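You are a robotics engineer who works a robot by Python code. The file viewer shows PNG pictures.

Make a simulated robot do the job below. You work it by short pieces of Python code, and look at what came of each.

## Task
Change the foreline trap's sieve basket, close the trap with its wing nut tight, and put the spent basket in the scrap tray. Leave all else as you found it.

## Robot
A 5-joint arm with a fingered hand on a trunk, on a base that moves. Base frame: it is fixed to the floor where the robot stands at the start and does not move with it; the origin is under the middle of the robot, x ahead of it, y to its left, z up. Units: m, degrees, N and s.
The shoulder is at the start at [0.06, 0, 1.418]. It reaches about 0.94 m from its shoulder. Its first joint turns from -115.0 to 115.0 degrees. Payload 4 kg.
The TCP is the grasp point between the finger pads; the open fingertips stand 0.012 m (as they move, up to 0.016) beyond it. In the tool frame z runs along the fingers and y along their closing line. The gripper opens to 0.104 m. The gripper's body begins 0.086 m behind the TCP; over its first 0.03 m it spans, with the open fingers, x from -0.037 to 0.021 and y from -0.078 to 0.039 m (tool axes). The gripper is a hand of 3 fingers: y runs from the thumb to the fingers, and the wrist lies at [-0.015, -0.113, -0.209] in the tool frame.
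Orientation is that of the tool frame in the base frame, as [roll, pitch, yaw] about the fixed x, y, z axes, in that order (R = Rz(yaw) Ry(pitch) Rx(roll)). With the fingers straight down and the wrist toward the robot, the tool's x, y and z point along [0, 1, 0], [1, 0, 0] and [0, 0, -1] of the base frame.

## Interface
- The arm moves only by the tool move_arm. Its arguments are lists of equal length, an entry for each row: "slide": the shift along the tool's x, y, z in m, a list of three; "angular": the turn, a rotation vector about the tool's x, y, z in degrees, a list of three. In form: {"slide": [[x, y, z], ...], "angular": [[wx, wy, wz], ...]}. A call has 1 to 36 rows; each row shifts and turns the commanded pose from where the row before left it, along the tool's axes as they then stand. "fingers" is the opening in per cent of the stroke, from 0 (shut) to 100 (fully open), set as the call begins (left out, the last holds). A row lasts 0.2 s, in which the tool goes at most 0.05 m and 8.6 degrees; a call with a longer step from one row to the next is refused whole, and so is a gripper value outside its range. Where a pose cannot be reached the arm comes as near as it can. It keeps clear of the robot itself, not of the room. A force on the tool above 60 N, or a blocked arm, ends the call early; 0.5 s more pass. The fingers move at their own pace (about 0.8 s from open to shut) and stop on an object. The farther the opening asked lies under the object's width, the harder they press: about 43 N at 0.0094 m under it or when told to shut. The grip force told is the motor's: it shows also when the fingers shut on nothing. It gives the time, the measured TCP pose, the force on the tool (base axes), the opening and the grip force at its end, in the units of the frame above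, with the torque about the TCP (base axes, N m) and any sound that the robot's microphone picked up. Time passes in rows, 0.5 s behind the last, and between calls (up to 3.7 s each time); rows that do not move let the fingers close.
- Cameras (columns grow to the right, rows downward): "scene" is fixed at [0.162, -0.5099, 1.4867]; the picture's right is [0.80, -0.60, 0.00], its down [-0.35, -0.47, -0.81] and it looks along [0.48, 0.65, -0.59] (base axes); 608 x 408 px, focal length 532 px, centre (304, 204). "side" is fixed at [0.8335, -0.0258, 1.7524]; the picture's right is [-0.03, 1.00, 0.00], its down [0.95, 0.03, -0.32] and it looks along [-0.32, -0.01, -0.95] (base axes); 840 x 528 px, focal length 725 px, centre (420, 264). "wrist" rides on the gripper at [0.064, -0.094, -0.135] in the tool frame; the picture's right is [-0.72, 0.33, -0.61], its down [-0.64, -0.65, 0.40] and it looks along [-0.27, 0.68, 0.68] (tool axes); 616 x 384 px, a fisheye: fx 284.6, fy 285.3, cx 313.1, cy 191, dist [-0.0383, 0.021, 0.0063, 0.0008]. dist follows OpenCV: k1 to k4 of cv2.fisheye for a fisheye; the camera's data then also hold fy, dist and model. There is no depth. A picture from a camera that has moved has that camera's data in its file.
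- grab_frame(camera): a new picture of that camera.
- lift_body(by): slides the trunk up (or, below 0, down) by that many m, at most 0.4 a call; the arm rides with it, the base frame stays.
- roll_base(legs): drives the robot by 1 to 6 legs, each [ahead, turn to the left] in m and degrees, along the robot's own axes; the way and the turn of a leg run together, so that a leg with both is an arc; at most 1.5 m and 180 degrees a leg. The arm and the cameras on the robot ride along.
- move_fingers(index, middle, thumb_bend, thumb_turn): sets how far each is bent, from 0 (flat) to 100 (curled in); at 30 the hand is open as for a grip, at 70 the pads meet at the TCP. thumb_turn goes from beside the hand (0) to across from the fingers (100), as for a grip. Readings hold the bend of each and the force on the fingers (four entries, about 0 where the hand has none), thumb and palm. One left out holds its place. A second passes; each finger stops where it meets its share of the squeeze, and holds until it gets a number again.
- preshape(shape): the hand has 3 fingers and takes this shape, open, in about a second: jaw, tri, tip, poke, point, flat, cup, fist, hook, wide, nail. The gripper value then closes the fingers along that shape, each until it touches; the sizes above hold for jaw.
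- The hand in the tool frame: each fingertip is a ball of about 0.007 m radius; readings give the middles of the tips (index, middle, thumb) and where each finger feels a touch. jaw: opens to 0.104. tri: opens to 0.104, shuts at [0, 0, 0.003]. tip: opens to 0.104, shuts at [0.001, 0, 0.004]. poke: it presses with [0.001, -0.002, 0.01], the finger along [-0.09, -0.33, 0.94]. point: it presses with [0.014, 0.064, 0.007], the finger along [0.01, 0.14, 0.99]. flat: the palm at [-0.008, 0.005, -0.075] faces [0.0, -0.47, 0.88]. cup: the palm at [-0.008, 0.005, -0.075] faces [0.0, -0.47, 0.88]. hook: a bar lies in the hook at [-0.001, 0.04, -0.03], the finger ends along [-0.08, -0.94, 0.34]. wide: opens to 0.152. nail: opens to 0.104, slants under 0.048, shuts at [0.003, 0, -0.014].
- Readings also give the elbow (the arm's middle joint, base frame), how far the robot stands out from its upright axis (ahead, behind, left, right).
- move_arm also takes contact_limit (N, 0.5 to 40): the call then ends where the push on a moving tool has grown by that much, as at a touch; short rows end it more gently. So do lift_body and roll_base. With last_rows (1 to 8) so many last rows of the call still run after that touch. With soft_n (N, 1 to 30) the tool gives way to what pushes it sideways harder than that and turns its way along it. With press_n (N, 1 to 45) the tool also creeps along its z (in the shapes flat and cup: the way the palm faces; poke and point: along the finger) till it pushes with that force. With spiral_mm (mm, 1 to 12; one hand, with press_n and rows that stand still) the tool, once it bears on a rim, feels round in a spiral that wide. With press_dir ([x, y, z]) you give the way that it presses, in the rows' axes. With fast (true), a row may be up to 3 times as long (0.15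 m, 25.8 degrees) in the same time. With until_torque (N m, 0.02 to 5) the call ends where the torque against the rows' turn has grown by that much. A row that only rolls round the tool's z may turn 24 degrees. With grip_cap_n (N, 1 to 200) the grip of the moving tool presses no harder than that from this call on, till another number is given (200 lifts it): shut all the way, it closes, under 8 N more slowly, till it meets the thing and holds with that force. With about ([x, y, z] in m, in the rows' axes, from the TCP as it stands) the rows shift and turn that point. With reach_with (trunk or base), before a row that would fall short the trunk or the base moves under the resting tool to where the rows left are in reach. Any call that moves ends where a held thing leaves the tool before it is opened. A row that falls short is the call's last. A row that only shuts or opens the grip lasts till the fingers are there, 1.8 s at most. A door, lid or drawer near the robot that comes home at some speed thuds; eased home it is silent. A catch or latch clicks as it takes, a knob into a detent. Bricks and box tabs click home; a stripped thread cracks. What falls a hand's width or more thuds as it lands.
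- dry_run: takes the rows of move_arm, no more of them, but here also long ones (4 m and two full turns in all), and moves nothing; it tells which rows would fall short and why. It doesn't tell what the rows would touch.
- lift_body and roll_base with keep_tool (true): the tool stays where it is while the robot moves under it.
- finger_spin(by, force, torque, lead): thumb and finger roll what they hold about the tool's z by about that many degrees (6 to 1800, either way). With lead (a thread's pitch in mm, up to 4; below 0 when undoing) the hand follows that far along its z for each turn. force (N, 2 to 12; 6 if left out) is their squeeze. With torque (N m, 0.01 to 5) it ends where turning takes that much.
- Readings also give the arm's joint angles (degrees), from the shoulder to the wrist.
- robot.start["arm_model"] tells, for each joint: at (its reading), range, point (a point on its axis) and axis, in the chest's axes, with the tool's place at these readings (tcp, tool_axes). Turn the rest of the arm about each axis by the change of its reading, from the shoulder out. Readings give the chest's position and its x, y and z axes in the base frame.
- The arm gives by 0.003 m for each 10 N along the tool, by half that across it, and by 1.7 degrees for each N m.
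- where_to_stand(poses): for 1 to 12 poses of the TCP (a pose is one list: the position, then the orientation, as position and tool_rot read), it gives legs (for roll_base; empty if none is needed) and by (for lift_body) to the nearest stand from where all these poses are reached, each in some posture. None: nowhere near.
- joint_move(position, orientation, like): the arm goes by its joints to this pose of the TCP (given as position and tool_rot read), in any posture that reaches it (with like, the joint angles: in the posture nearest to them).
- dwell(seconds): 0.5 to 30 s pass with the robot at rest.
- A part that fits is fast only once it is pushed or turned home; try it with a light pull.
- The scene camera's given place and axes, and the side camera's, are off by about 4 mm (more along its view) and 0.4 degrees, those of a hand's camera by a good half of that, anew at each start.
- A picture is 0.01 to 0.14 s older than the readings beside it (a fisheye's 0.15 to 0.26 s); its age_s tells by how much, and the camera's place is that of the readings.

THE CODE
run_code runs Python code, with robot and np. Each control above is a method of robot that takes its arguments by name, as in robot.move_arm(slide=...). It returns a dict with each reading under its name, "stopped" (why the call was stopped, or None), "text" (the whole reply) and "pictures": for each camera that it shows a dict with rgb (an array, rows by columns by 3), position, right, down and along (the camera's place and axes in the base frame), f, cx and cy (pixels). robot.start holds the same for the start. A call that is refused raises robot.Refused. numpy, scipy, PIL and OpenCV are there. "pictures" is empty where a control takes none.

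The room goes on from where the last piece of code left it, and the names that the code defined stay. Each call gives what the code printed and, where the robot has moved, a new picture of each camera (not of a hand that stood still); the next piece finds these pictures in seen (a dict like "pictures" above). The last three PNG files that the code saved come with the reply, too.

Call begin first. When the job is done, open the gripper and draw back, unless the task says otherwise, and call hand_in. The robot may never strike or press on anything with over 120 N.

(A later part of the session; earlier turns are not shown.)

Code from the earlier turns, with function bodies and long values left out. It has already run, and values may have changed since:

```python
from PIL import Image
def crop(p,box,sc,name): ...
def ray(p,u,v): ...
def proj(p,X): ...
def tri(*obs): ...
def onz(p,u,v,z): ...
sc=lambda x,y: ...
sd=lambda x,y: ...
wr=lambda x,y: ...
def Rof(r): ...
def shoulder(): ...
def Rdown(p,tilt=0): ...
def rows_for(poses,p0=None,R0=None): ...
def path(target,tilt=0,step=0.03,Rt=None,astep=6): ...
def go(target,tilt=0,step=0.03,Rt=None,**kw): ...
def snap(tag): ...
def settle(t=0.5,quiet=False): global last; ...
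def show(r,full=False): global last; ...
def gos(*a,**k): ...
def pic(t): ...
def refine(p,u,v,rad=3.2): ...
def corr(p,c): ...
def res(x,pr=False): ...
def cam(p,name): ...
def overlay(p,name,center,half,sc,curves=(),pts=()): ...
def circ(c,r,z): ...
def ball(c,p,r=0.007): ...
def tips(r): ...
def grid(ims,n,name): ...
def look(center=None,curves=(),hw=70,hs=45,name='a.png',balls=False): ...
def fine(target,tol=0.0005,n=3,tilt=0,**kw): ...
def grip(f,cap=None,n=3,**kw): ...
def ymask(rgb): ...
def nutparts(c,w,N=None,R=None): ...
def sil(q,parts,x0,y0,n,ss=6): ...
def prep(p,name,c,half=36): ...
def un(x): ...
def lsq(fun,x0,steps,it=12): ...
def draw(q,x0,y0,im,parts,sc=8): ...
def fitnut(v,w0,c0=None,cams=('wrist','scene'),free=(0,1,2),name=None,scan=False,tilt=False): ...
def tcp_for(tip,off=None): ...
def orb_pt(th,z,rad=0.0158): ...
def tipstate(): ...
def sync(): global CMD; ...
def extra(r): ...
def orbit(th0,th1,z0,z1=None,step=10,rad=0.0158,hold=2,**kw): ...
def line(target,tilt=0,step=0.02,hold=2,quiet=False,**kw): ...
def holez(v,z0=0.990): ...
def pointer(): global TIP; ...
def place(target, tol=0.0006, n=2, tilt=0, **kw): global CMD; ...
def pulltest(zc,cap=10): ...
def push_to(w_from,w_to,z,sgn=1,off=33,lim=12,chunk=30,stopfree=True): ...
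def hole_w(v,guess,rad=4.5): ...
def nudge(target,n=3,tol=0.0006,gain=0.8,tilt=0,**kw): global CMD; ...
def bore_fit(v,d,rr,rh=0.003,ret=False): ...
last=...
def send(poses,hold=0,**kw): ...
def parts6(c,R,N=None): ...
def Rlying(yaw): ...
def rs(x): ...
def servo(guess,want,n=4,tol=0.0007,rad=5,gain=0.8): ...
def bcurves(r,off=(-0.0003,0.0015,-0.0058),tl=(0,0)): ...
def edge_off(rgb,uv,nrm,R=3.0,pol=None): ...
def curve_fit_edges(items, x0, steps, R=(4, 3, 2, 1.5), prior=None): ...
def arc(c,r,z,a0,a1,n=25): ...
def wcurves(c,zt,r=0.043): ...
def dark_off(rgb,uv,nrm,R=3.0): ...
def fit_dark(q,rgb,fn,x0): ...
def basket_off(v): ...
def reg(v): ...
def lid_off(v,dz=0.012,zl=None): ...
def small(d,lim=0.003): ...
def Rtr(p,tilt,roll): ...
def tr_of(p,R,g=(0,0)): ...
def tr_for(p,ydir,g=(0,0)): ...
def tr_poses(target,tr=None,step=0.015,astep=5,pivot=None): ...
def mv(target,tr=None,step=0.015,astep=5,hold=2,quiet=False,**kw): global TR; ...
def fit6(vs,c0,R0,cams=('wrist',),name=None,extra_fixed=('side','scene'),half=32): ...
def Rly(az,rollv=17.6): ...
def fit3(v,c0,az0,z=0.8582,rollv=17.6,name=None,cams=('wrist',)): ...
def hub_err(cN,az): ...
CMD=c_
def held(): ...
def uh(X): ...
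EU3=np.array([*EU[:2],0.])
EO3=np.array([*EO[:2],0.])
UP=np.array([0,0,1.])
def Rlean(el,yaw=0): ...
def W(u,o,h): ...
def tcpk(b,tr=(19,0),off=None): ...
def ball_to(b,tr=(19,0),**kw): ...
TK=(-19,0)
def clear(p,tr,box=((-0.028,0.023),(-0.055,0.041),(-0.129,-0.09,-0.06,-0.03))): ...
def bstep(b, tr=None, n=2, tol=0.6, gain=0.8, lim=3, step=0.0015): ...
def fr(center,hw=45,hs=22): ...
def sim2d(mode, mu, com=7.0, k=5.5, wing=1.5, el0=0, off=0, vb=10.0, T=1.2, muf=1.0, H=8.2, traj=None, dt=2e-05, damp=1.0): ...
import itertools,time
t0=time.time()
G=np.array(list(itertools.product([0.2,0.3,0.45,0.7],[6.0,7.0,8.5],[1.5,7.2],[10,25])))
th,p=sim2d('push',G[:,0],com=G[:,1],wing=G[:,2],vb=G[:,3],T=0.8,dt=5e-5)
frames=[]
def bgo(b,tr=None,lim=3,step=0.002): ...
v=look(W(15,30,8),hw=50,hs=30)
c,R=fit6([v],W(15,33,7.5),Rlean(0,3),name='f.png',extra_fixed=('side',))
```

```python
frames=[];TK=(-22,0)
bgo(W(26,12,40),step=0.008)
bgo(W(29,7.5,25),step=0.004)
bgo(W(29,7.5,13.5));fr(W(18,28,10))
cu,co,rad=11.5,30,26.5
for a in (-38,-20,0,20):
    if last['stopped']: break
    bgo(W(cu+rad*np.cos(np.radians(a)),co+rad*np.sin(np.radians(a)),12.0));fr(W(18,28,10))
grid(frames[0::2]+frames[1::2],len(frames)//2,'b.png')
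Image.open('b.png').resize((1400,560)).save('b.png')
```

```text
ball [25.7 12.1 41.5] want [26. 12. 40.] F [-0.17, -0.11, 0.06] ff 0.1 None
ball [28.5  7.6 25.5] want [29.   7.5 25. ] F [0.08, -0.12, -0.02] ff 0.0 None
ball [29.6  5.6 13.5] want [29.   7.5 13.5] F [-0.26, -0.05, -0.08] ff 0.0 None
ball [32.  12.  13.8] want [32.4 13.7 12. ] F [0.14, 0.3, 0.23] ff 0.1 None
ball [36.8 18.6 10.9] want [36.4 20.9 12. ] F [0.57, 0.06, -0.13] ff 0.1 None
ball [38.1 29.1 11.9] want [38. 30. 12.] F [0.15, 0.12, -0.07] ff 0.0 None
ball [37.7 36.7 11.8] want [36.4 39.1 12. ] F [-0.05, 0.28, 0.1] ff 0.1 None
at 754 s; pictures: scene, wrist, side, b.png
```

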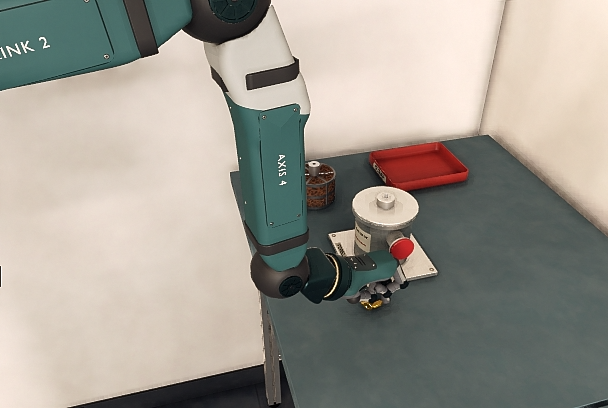

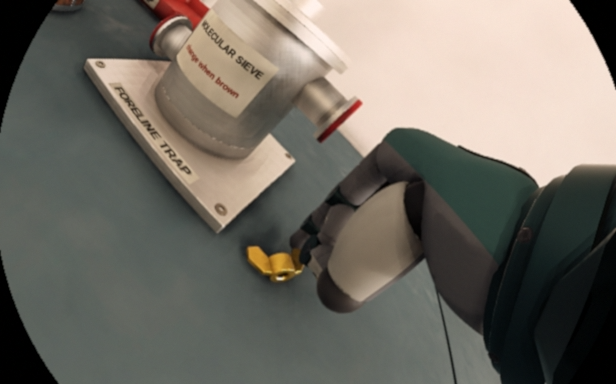

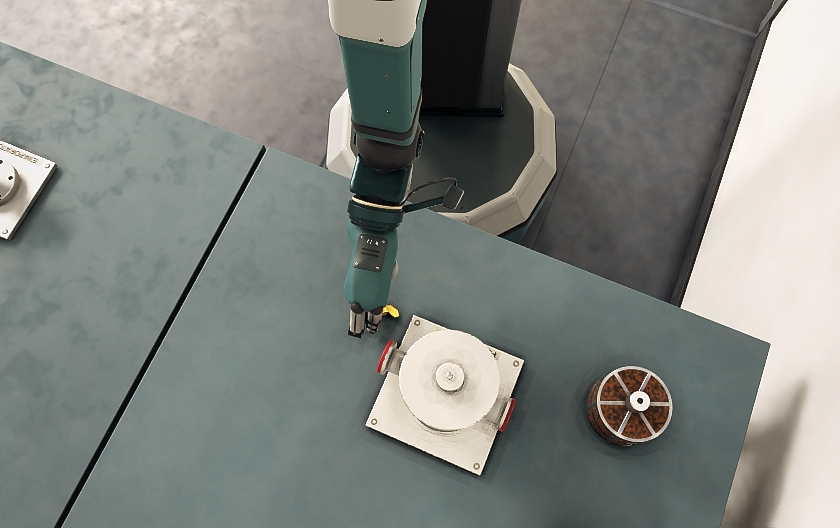

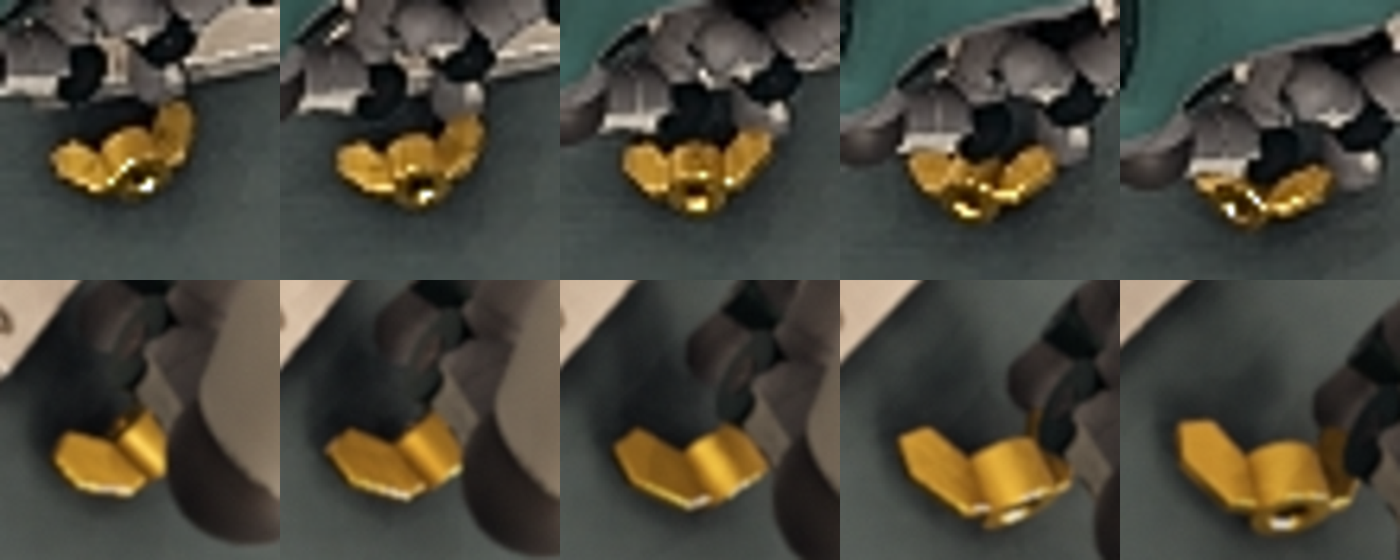

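```python
bgo(W(41,39,14));bgo(W(36,45,45),step=0.006)
mv([0.575,-0.125,0.90],tr=(0,0))
show(robot.preshape(shape='tip'))
grip(45,cap=6,n=5)
mv([0.585,-0.10,0.885],tr=(0,0))
v=look(W(13,31,8),hw=50,hs=30)
c,R=fit6([v],W(7,33,7.5),Rlean(0,-68),name='f.png',extra_fixed=('side',))
print(uh(c),uh(c+R[:,2]*0.01125),'el',np.degrees(np.arcsin(R[2,2])),'roll',np.degrees(np.arcsin(R[2,0])))
```

```text
ball [40.8 38.1 13.9] want [41. 39. 14.] F [-0.16, 0.14, 0.04] ff 0.0 None
ball [36.  45.  44.6] want [36. 45. 45.] F [-0.18, 0.03, -0.39] ff 0.0 None
t 759.2 pos [0.5746, -0.1228, 0.9019] rot [180.0, -0.1, 74.8] F [0.9, 0.6, -0.1] T [-0.02, -0.03, -0.01] open 0.0001 g 0.0 ff [0.0, 0.0, 0.0, 0.1, 0.0, 0.0] STOP: None
   > mean force: [-0.21, -0.21, -0.11]
t 760.1 pos [0.5747, -0.1231, 0.9018] rot [180.0, -0.1, 74.8] F [0.2, 1.2, -0.1] T [0.04, -0.01, 0.03] open 0.0949 g 0.1 ff [0.0, 0.1, 0.1, 0.1, 0.1, 0.0] STOP: None
t 762.6 pos [0.5747, -0.1231, 0.9018] rot [180.0, -0.1, 74.8] F [0.2, -1.2, 0.5] T [0.05, 0.04, 0.01] open 0.0471 g 0.1 ff [0.0, 0.1, 0.0, 0.0, 0.0, 0.0] STOP: None
   > mean force: [-0.16, -0.02, 0.16]
   tips [[0.0001, 0.0297, 0.004], [-0.0091, -0.0034, -0.0471], [-0.0004, -0.0309, 0.0025]] [52.0, 93.0, 52.0, 100.0]
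t 763.7 pos [0.5842, -0.0997, 0.8849] rot [179.9, 0.1, 77.7] F [-0.6, 0.2, -0.4] T [-0.01, -0.01, 0.01] open 0.0471 g 0.2 ff [0.0, 0.0, 0.0, 0.0, 0.0, 0.1] STOP: None
   > mean force: [0.17, 0.1, 0.23]
base [ 0.5919 -0.0839  0.8602] span [ 0.2523 -0.8982  0.3599] axis [0.9609 0.2765 0.0165] az(-axis) -163.9 cost 93
[ 4.8 40.5  9.7] [13.8 33.7  9.9] el 0.944142746397392 roll 21.093066619034815
at 764 s; pictures: scene, wrist, side, a.png, f.png
```

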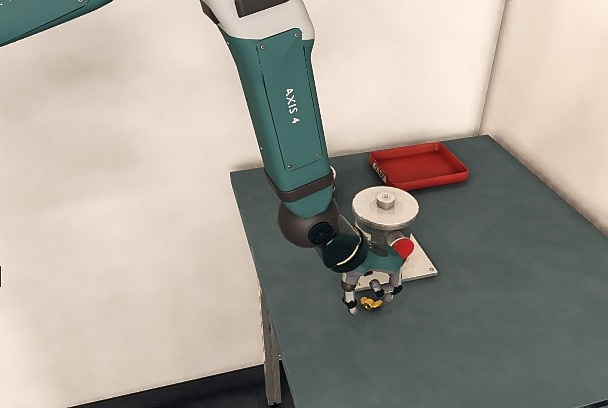

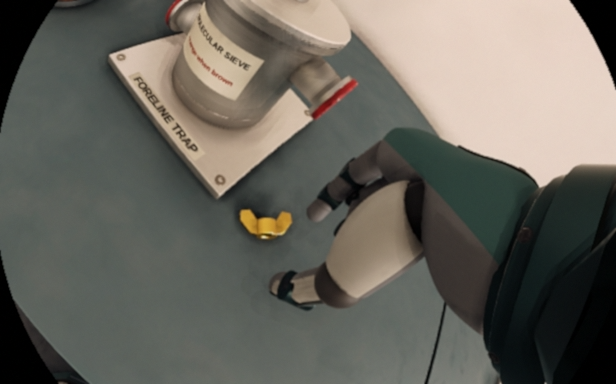

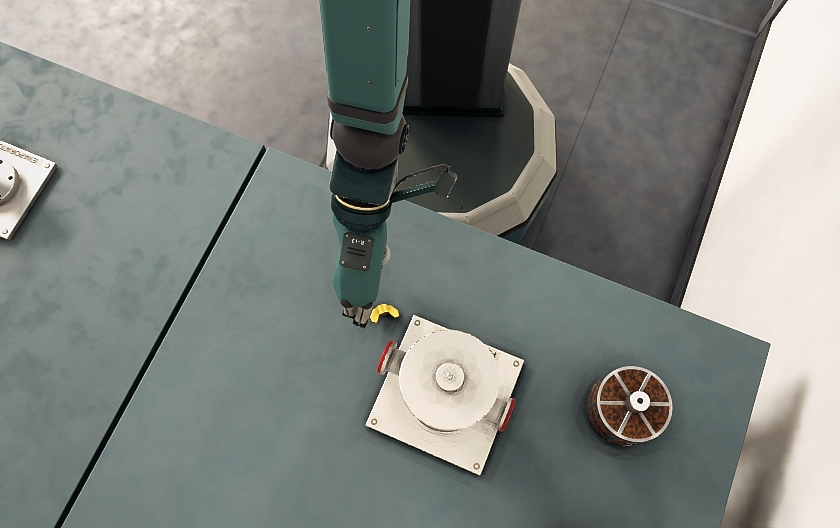

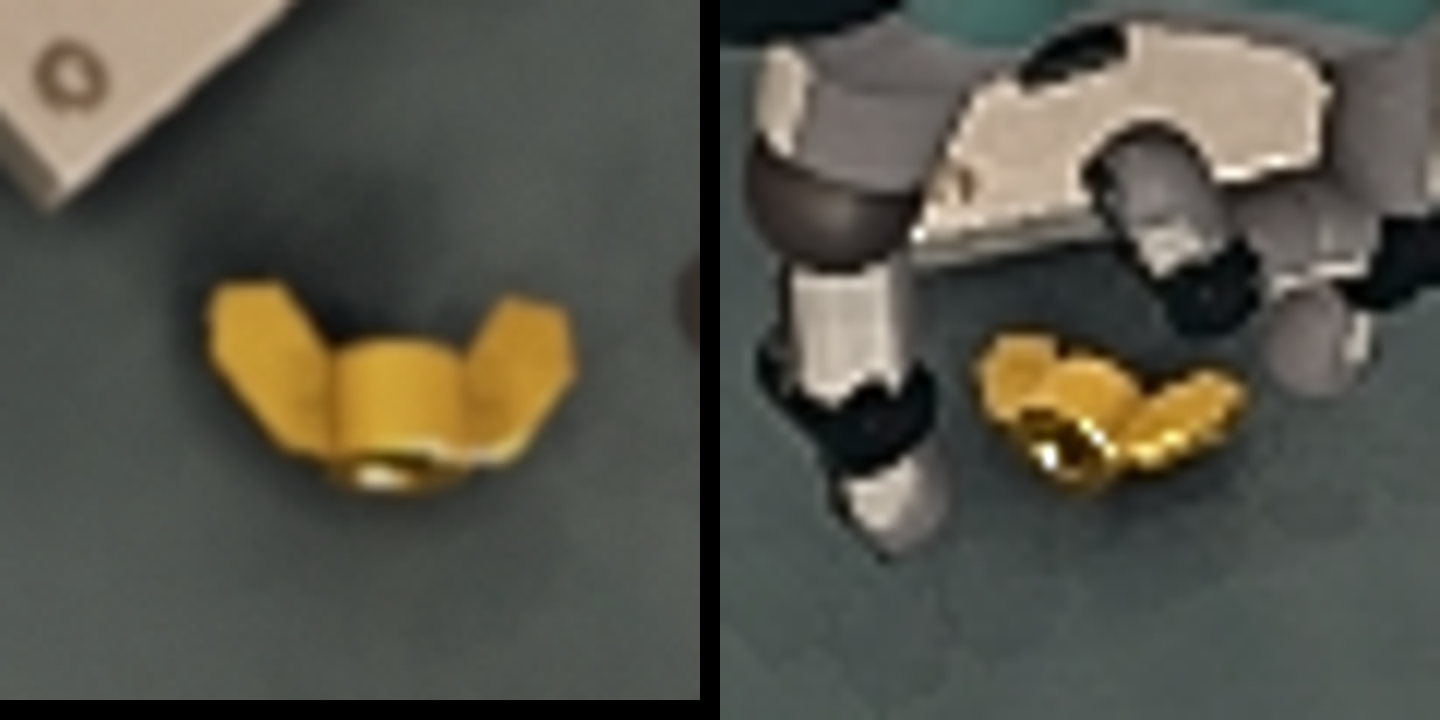

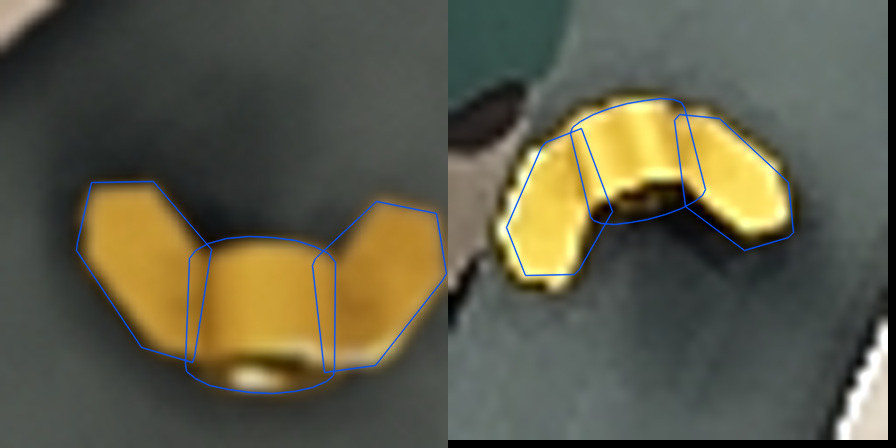

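```python
ax_=R[:,2].copy();ax_[2]=0;ax_/=np.linalg.norm(ax_)
hc=c+R[:,2]*0.0056;hc[2]=0.858
trP,err=tr_for(hc,ax_,(0,-20));print(trP,err,Rtr(hc,*trP))
grip(32,cap=6,n=4)
def mid_to(b,tr,**kw):
    t=np.array(last['fingertips']);m=(t[0]+t[2])/2
    kw.setdefault('quiet',True);kw.setdefault('hold',3)
    r=mv(tcpk(b,tr,m),tr=tr,**kw);T=tips(r)
    print('index',uh(T[0]),'thumb',uh(T[2]),'mid',uh((T[0]+T[2])/2),'want',uh(b),'F',r.get('mean force'),'ff',r['finger forces'],r['stopped'] and 'STOP');return r
mid_to(hc+UP*0.026,trP,contact_limit=4)
mid_to(hc+UP*0.004,trP,contact_limit=3,step=0.004)
v=look(hc,hw=50,hs=30,balls=True)
c1,az1=fit3(v,c,-164,rollv=19,name='f.png')
print(uh(c1),uh(c1+Rly(az1)[:,2]*0.01125))
```

```text
[ -4.2278 -30.6915] 1.1327748267419163e-10 [[-0.2605  0.961   0.093 ]
 [ 0.905   0.2766 -0.3232]
 [-0.3363 -0.     -0.9417]]
t 765.5 pos [0.5844, -0.0995, 0.8848] rot [179.9, 0.0, 77.7] F [0.0, 0.1, 0.4] T [0.0, 0.01, 0.01] open 0.0354 g 0.0 ff [0.0, 0.0, 0.0, 0.0, 0.0, 0.0] STOP: None
   > mean force: [-0.08, -0.07, -0.02]
   tips [[0.0003, 0.0233, 0.0041], [-0.0093, -0.0039, -0.0469], [-0.0002, -0.024, 0.0027]] [57.0, 93.0, 56.0, 100.0]
index [28.2 22.8 31.7] thumb [-9.7 51.2 33.3] mid [ 9.2 37.  32.5] want [ 9.3 37.1 33.5] F [0.31, 0.2, -0.08] ff [0.0, 0.1, 0.0, 0.1, 0.0, 0.0] None
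index [29.2 22.2 10.8] thumb [-8.6 50.6 12.4] mid [10.3 36.4 11.6] want [ 9.3 37.1 11.5] F [0.4, -0.32, 0.09] ff [0.0, 0.0, 0.0, 0.0, 0.0, 0.0] None
lying: base [ 0.5925 -0.0868  0.8582] az -140.0 cost 413
[ 6.4 43.   7.7] [11.9 33.1  7.7]
at 770 s; pictures: scene, wrist, side, a.png, f.png
```

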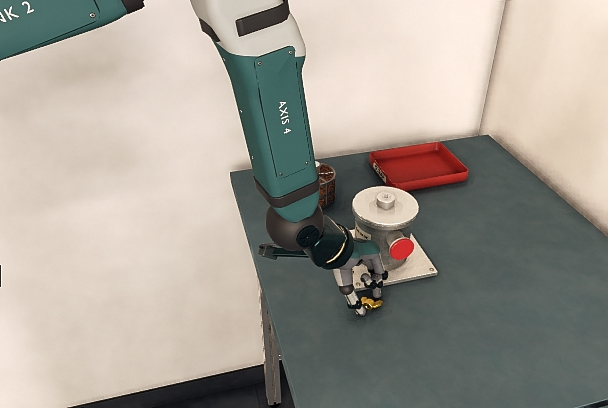

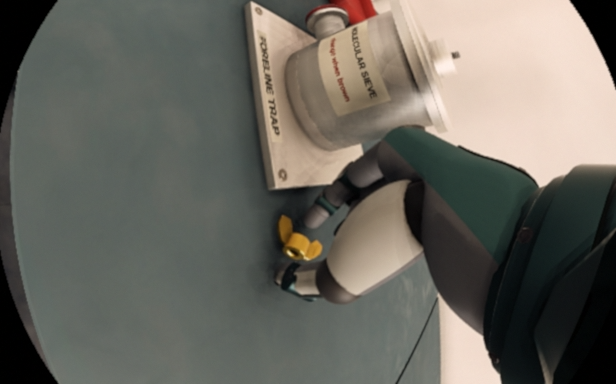

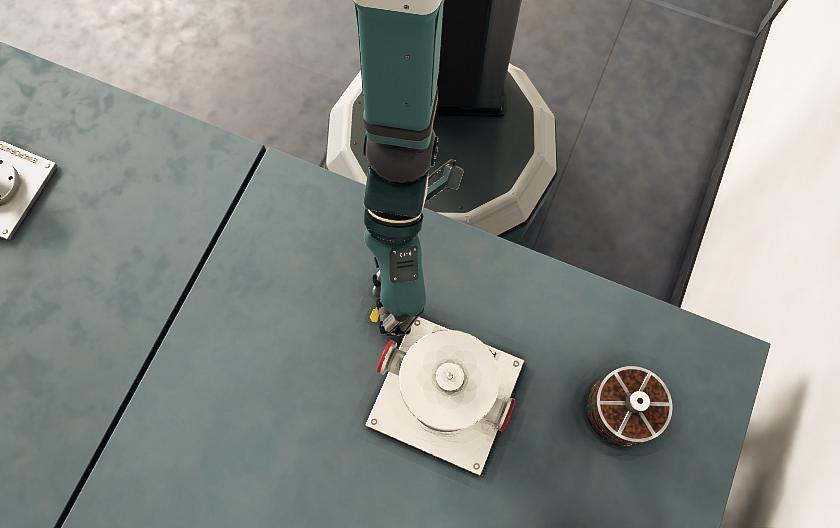

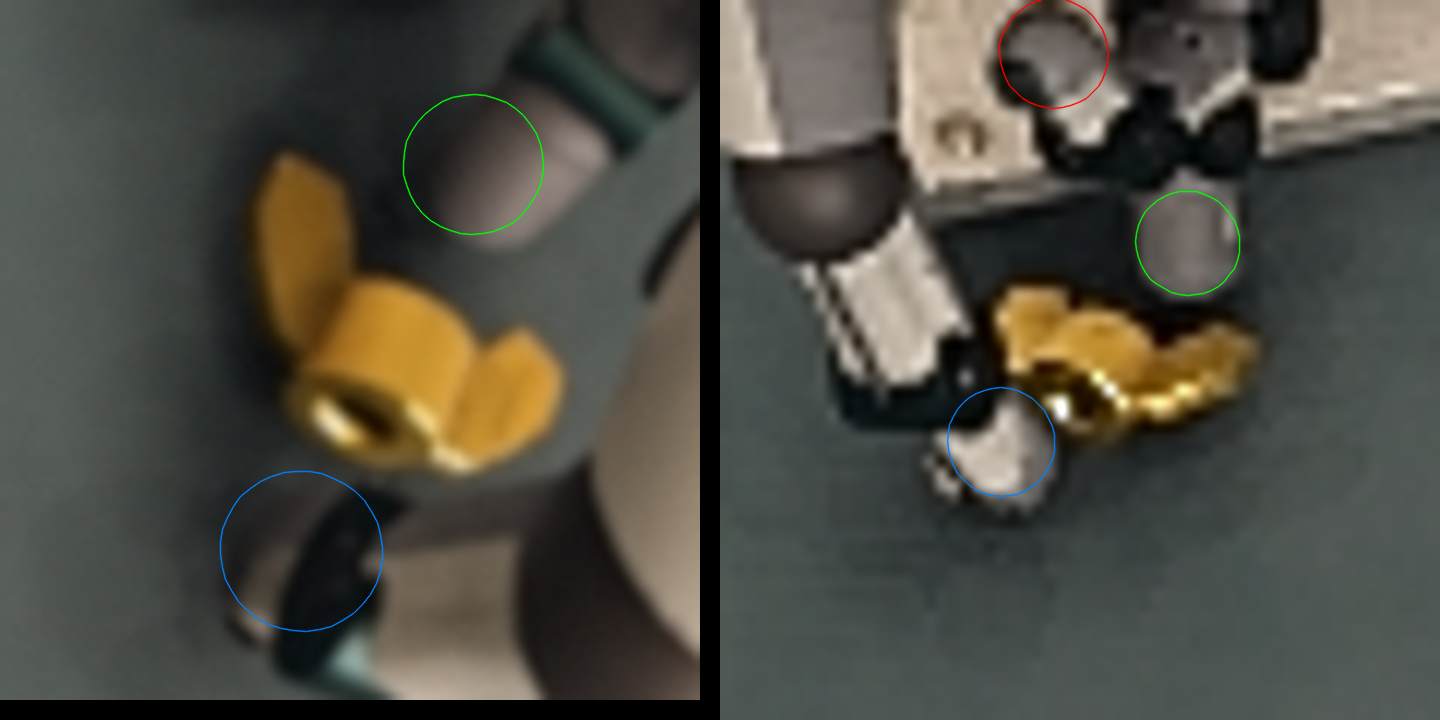

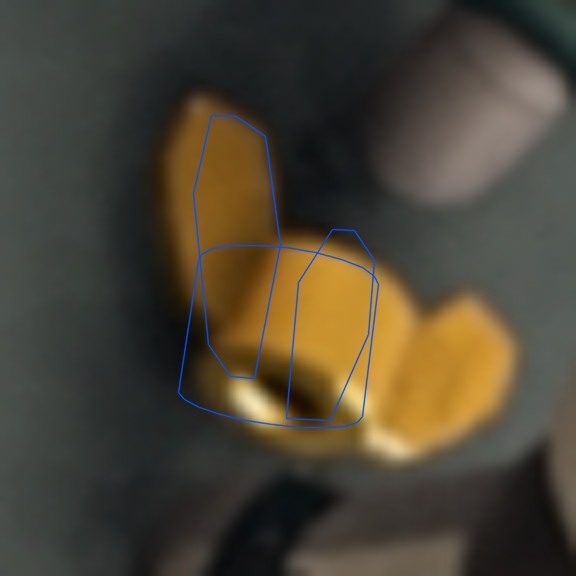

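```python
c1,az1=fit3(v,c,-164,rollv=-19,name='f.png')
print(uh(c1),uh(c1+Rly(az1)[:,2]*0.01125),uh(c1+Rly(az1)[:,2]*0.0056))
mid_to(hc-UP*0.002,trP,contact_limit=1.8,step=0.001)
settle(0.5)
v=look(hc,hw=50,hs=30,balls=True)
```

```text
lying: base [ 0.594  -0.0868  0.8582] az -162.9 cost 44
[ 7.8 42.5  7.7] [16.7 35.6  7.7] [12.2 39.   7.7]
   !! ["stopped in row 5: the force on the tool changed by as much as was asked; the commanded pose now lies on the row's line, as far along as the tool got"]
index [24.2 24.5  9.8] thumb [-4.6 47.  10.7] mid [ 9.8 35.8 10.3] want [ 9.3 37.1  5.5] F None ff [0.0, 0.0, 0.0, 0.1, 0.0, 0.1] STOP
t 771.8 pos [0.5986, -0.0812, 0.8629] rot [-179.9, 19.6, 106.1] F [-0.3, 0.6, 0.5] T [0.03, 0.01, -0.01] open 0.0334 g 0.1 ff [0.0, 0.0, 0.1, 0.0, 0.1, 0.0] STOP: None
   > mean force: [0.18, 0.05, 0.27]
at 772 s; pictures: scene, wrist, side, f.png, a.png
```

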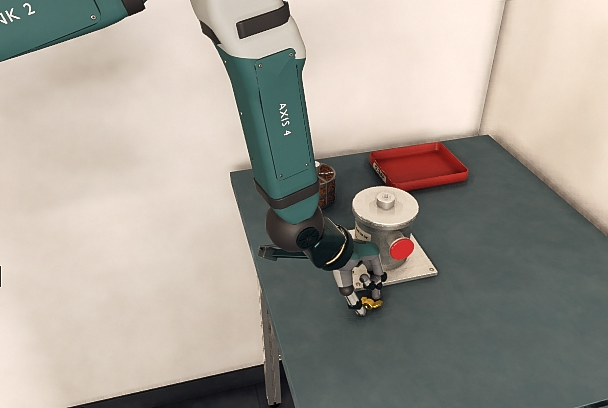

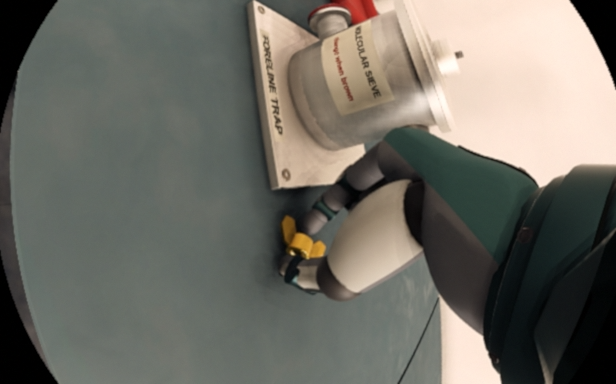

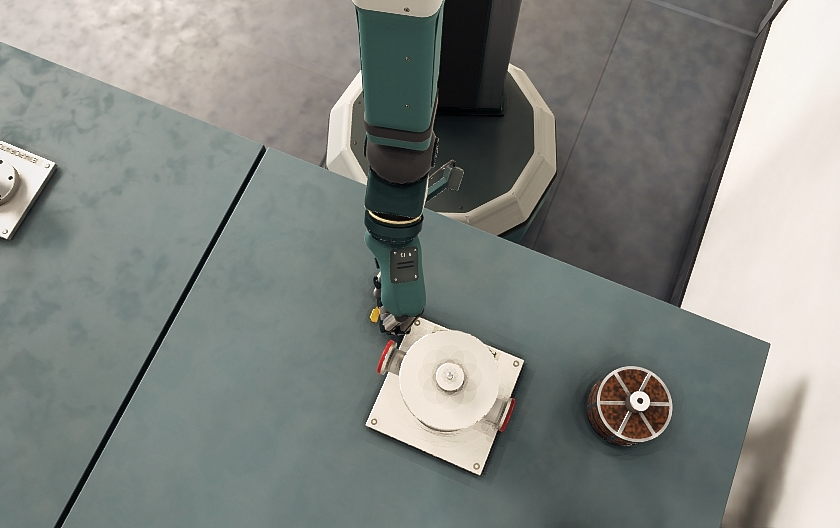

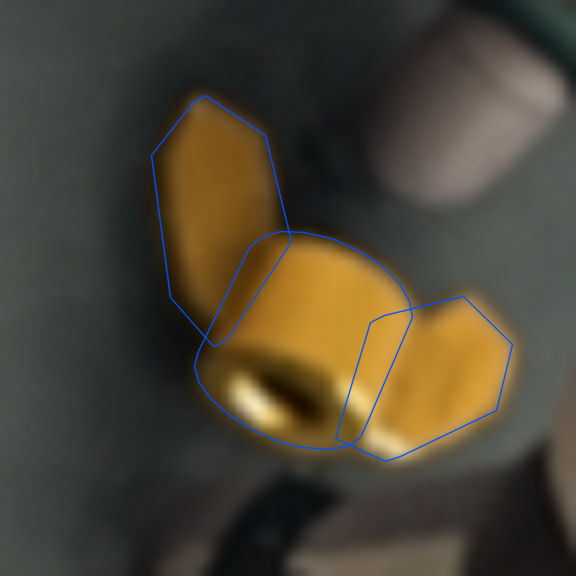

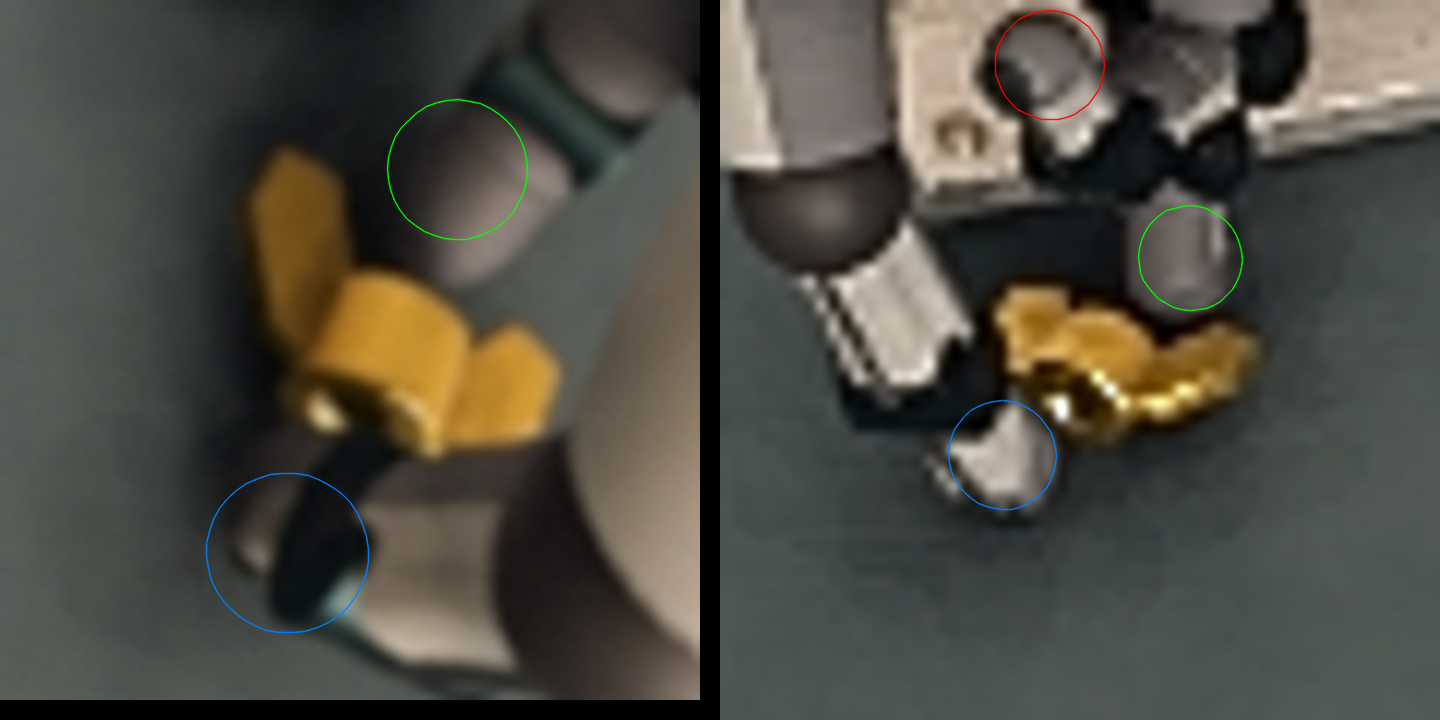

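```python
print(last['fingertips'],uh(tips(last)[0]),uh(tips(last)[2]))
mid_to(W(10.8,37.8,7.6),trP,contact_limit=3,step=0.001)
v=look(hc,hw=50,hs=30,balls=True)
```

```text
[[-0.0001, 0.0231, 0.0041], [-0.0093, -0.0047, -0.0479], [-0.0003, -0.024, 0.0026]] [29.5 22.9  8.5] [-8.4 50.9 10.1]
   !! ["stopped in row 2: the force on the tool changed by as much as was asked; the commanded pose now lies on the row's line, as far along as the tool got"]
index [29.5 22.7  9. ] thumb [-8.2 50.   9.1] mid [10.7 36.4  9.1] want [10.8 37.8  7.6] F None ff [0.0, 0.1, 0.1, 0.0, 1.9, 0.0] STOP
at 773 s; pictures: scene, wrist, side, a.png
```

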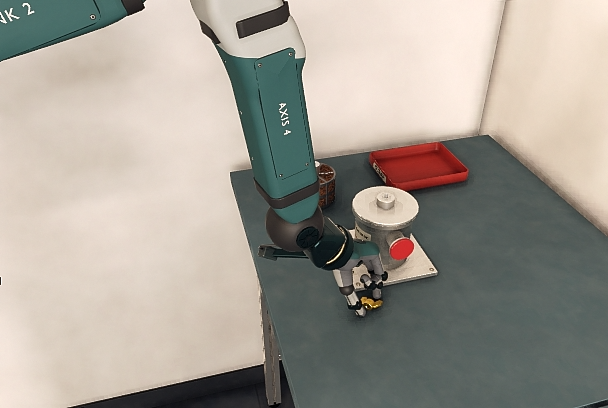

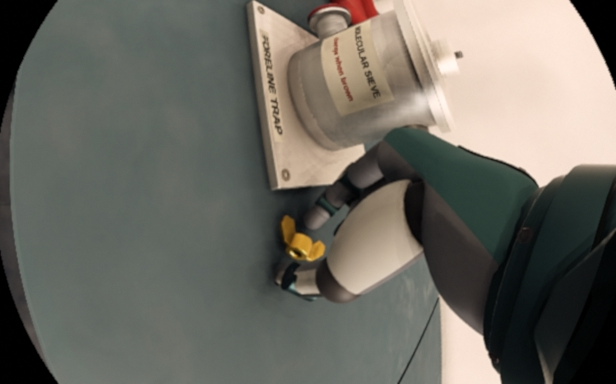

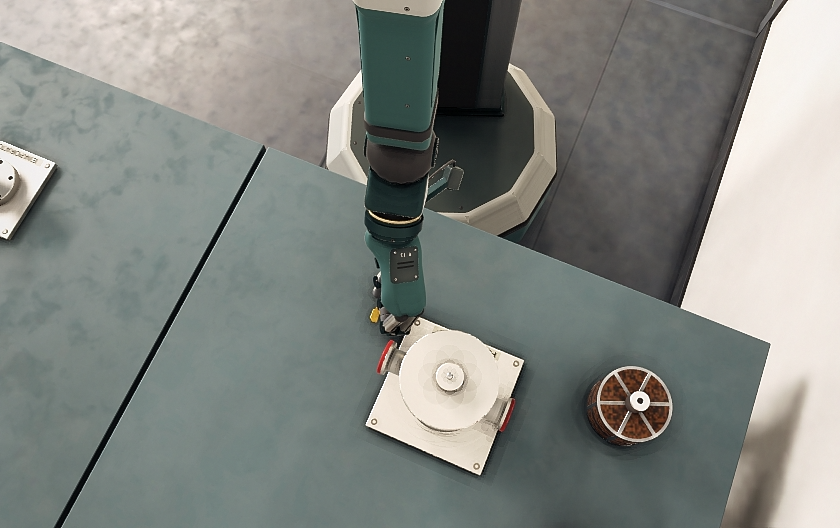

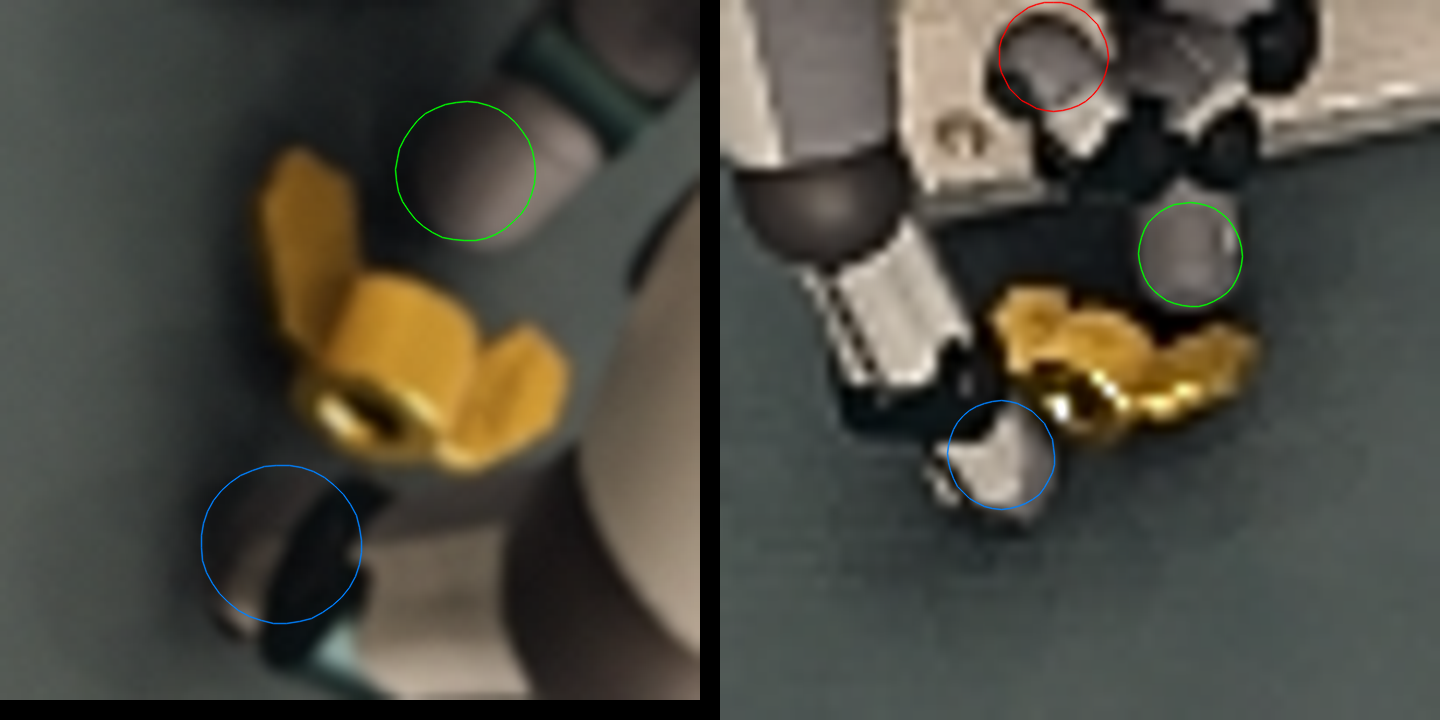

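```python
mv(CMD[0]+UP*0.0018+EO3*0.0015+EU3*0.0005,hold=4)
print(uh(tips(last)[0]),uh(tips(last)[2]))
grip(0,cap=6,n=8)
settle(1.0);held();print(uh(tips(last)[0]),uh(tips(last)[2]))
v=look(hc,hw=50,hs=30,balls=True)
```

```text
t 773.9 pos [0.5972, -0.0808, 0.8639] rot [-179.9, 19.6, 106.1] F [0.3, -0.4, 0.0] T [-0.02, -0.04, 0.01] open 0.0333 g 0.0 ff [0.0, 0.0, 0.1, 0.0, 0.0, 0.1] STOP: None
   > mean force: [0.22, 0.05, 0.11]
[28.  23.   9.5] [-10.4  50.9  10.2]
t 776.9 pos [0.5974, -0.0809, 0.8631] rot [-179.9, 19.7, 106.1] F [0.3, 0.1, -0.2] T [0.0, 0.0, 0.02] open 0.0071 g 6.3 ff [5.3, 0.0, 0.0, 0.0, 5.2, 0.0] STOP: None
   > mean force: [0.11, 0.02, 0.06]
   > touch: [[0.0004, 0.0085, 0.002], -, [0.0008, -0.0025, 0.0015]]
   tips [[0.0005, 0.011, 0.0037], [-0.0079, -0.0021, -0.0589], [-0.0008, -0.0084, 0.0029]] [66.0, 100.0, 69.0, 100.0]
t 777.9 pos [0.5974, -0.0809, 0.8631] rot [-179.9, 19.7, 106.1] F [-0.5, 0.2, -0.5] T [0.01, 0.02, -0.01] open 0.0071 g 5.4 ff [5.4, 0.0, 0.1, 0.1, 5.2, 0.0] STOP: None
   > mean force: [-0.18, 0.28, 0.34]
   > touch: [[-0.0002, 0.0077, 0.0019], -, [-0.0008, -0.0033, 0.0012]]
   held True 0.0071 [5.4, 0.0, 0.1, 0.1, 5.2, 0.0] [[0.0005, 0.011, 0.0037], [-0.0079, -0.0021, -0.0589], [-0.0008, -0.0084, 0.0029]]
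[18.1 29.7  8.9] [ 3.2 42.1 10.2]
at 778 s; pictures: scene, wrist, side, a.png
```

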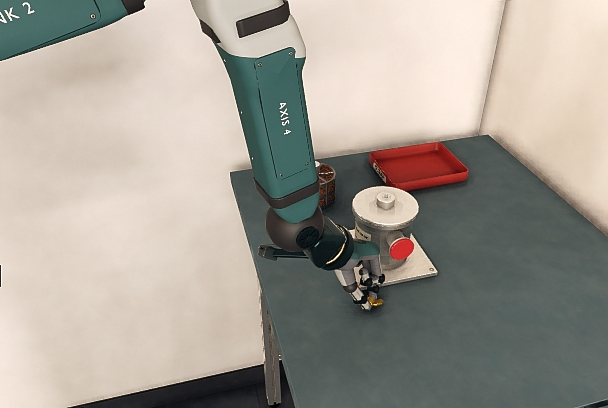

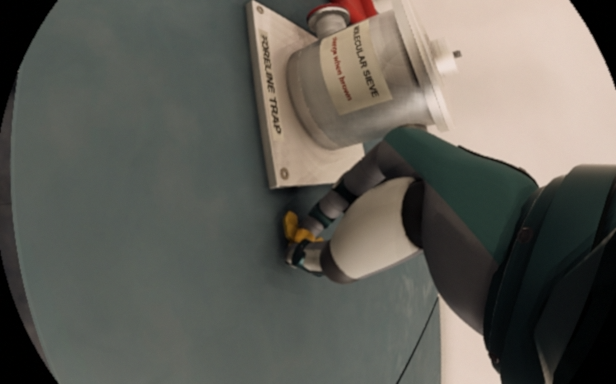

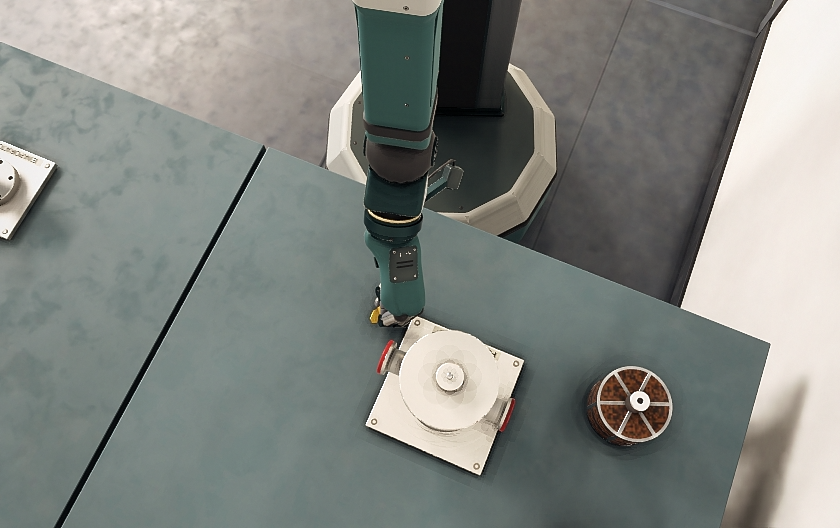

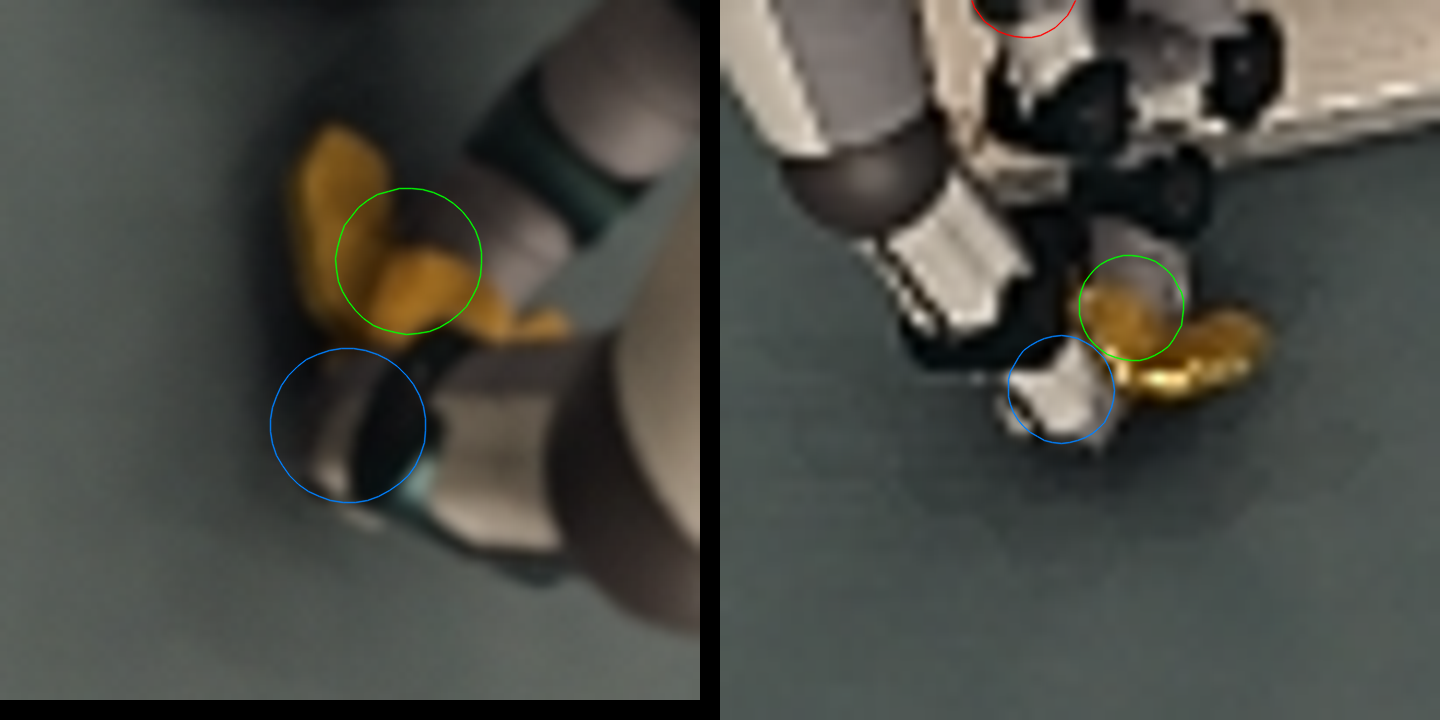

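```python
mv(CMD[0]+UP*0.006,step=0.003);held()
mv(CMD[0]+UP*0.012,step=0.004);held()
yd=EU3*np.cos(np.radians(13))+UP*np.sin(np.radians(13))
trF,err=tr_for(W(5,-16,20),yd,(-13,15));print(trF,err,Rtr(W(5,-16,20),*trF))
mid_to(W(-10,25,28),trF,contact_limit=5);held()
mid_to(W(-2,-15,27),trF,contact_limit=4,step=0.008);held()
v=look(W(0,-15,20),hw=50,hs=30,balls=True)
```

```text
t 779.0 pos [0.5981, -0.0807, 0.87] rot [-179.9, 19.6, 106.1] F [0.0, 0.6, -1.3] T [0.01, -0.01, -0.02] open 0.0071 g 6.5 ff [5.3, 0.0, 0.0, 0.1, 5.3, 0.0] STOP: None
   > mean force: [-0.02, 0.0, 0.01]
   > touch: [[0.0003, 0.0082, 0.0017], -, [0.0002, -0.0032, 0.0014]]
   held True 0.0071 [5.3, 0.0, 0.0, 0.1, 5.3, 0.0] [[0.0005, 0.011, 0.0037], [-0.0079, -0.0021, -0.0589], [-0.0008, -0.0084, 0.0029]]
t 780.3 pos [0.5974, -0.0793, 0.881] rot [-179.9, 19.6, 106.1] F [0.9, 0.2, -1.0] T [-0.02, 0.0, 0.0] open 0.0071 g 5.6 ff [5.4, 0.0, 0.0, 0.1, 5.3, 0.0] STOP: None
   > mean force: [0.1, 0.11, -0.2]
   > touch: [[0.0003, 0.0086, 0.0019], -, [-0.0007, -0.0035, 0.0007]]
   held True 0.0071 [5.4, 0.0, 0.0, 0.1, 5.3, 0.0] [[0.0005, 0.011, 0.0037], [-0.0079, -0.0021, -0.0589], [-0.0008, -0.0084, 0.0029]]
[-14.9237  18.5269] 1.755127820857183e-07 [[ 0.2896  0.9107  0.2945]
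 [ 0.9239 -0.3464  0.1626]
 [ 0.2501  0.225  -0.9417]]
index [-2.1 24.6 28.8] thumb [-21.2  23.5  24.7] mid [-11.6  24.1  26.8] want [-10.  25.  28.] F [-0.1, 0.33, -0.32] ff [5.4, 0.0, 0.0, 0.0, 5.5, 0.0] None
   held True 0.0054 [5.4, 0.0, 0.0, 0.0, 5.5, 0.0] [[0.0005, 0.011, 0.0037], [-0.0079, -0.0021, -0.0589], [0.0004, -0.0085, 0.0032]]
index [  7.2 -14.8  27.7] thumb [-12.3 -13.9  23.4] mid [ -2.5 -14.4  25.5] want [ -2. -15.  27.] F [0.11, 0.14, -0.2] ff [5.2, 0.0, 0.1, 0.0, 5.4, 0.0] None
   held True 0.0053 [5.2, 0.0, 0.1, 0.0, 5.4, 0.0] [[0.0005, 0.011, 0.0037], [-0.0079, -0.0021, -0.0589], [-0.0003, -0.0089, 0.0032]]
at 786 s; pictures: scene, wrist, side, a.png
```

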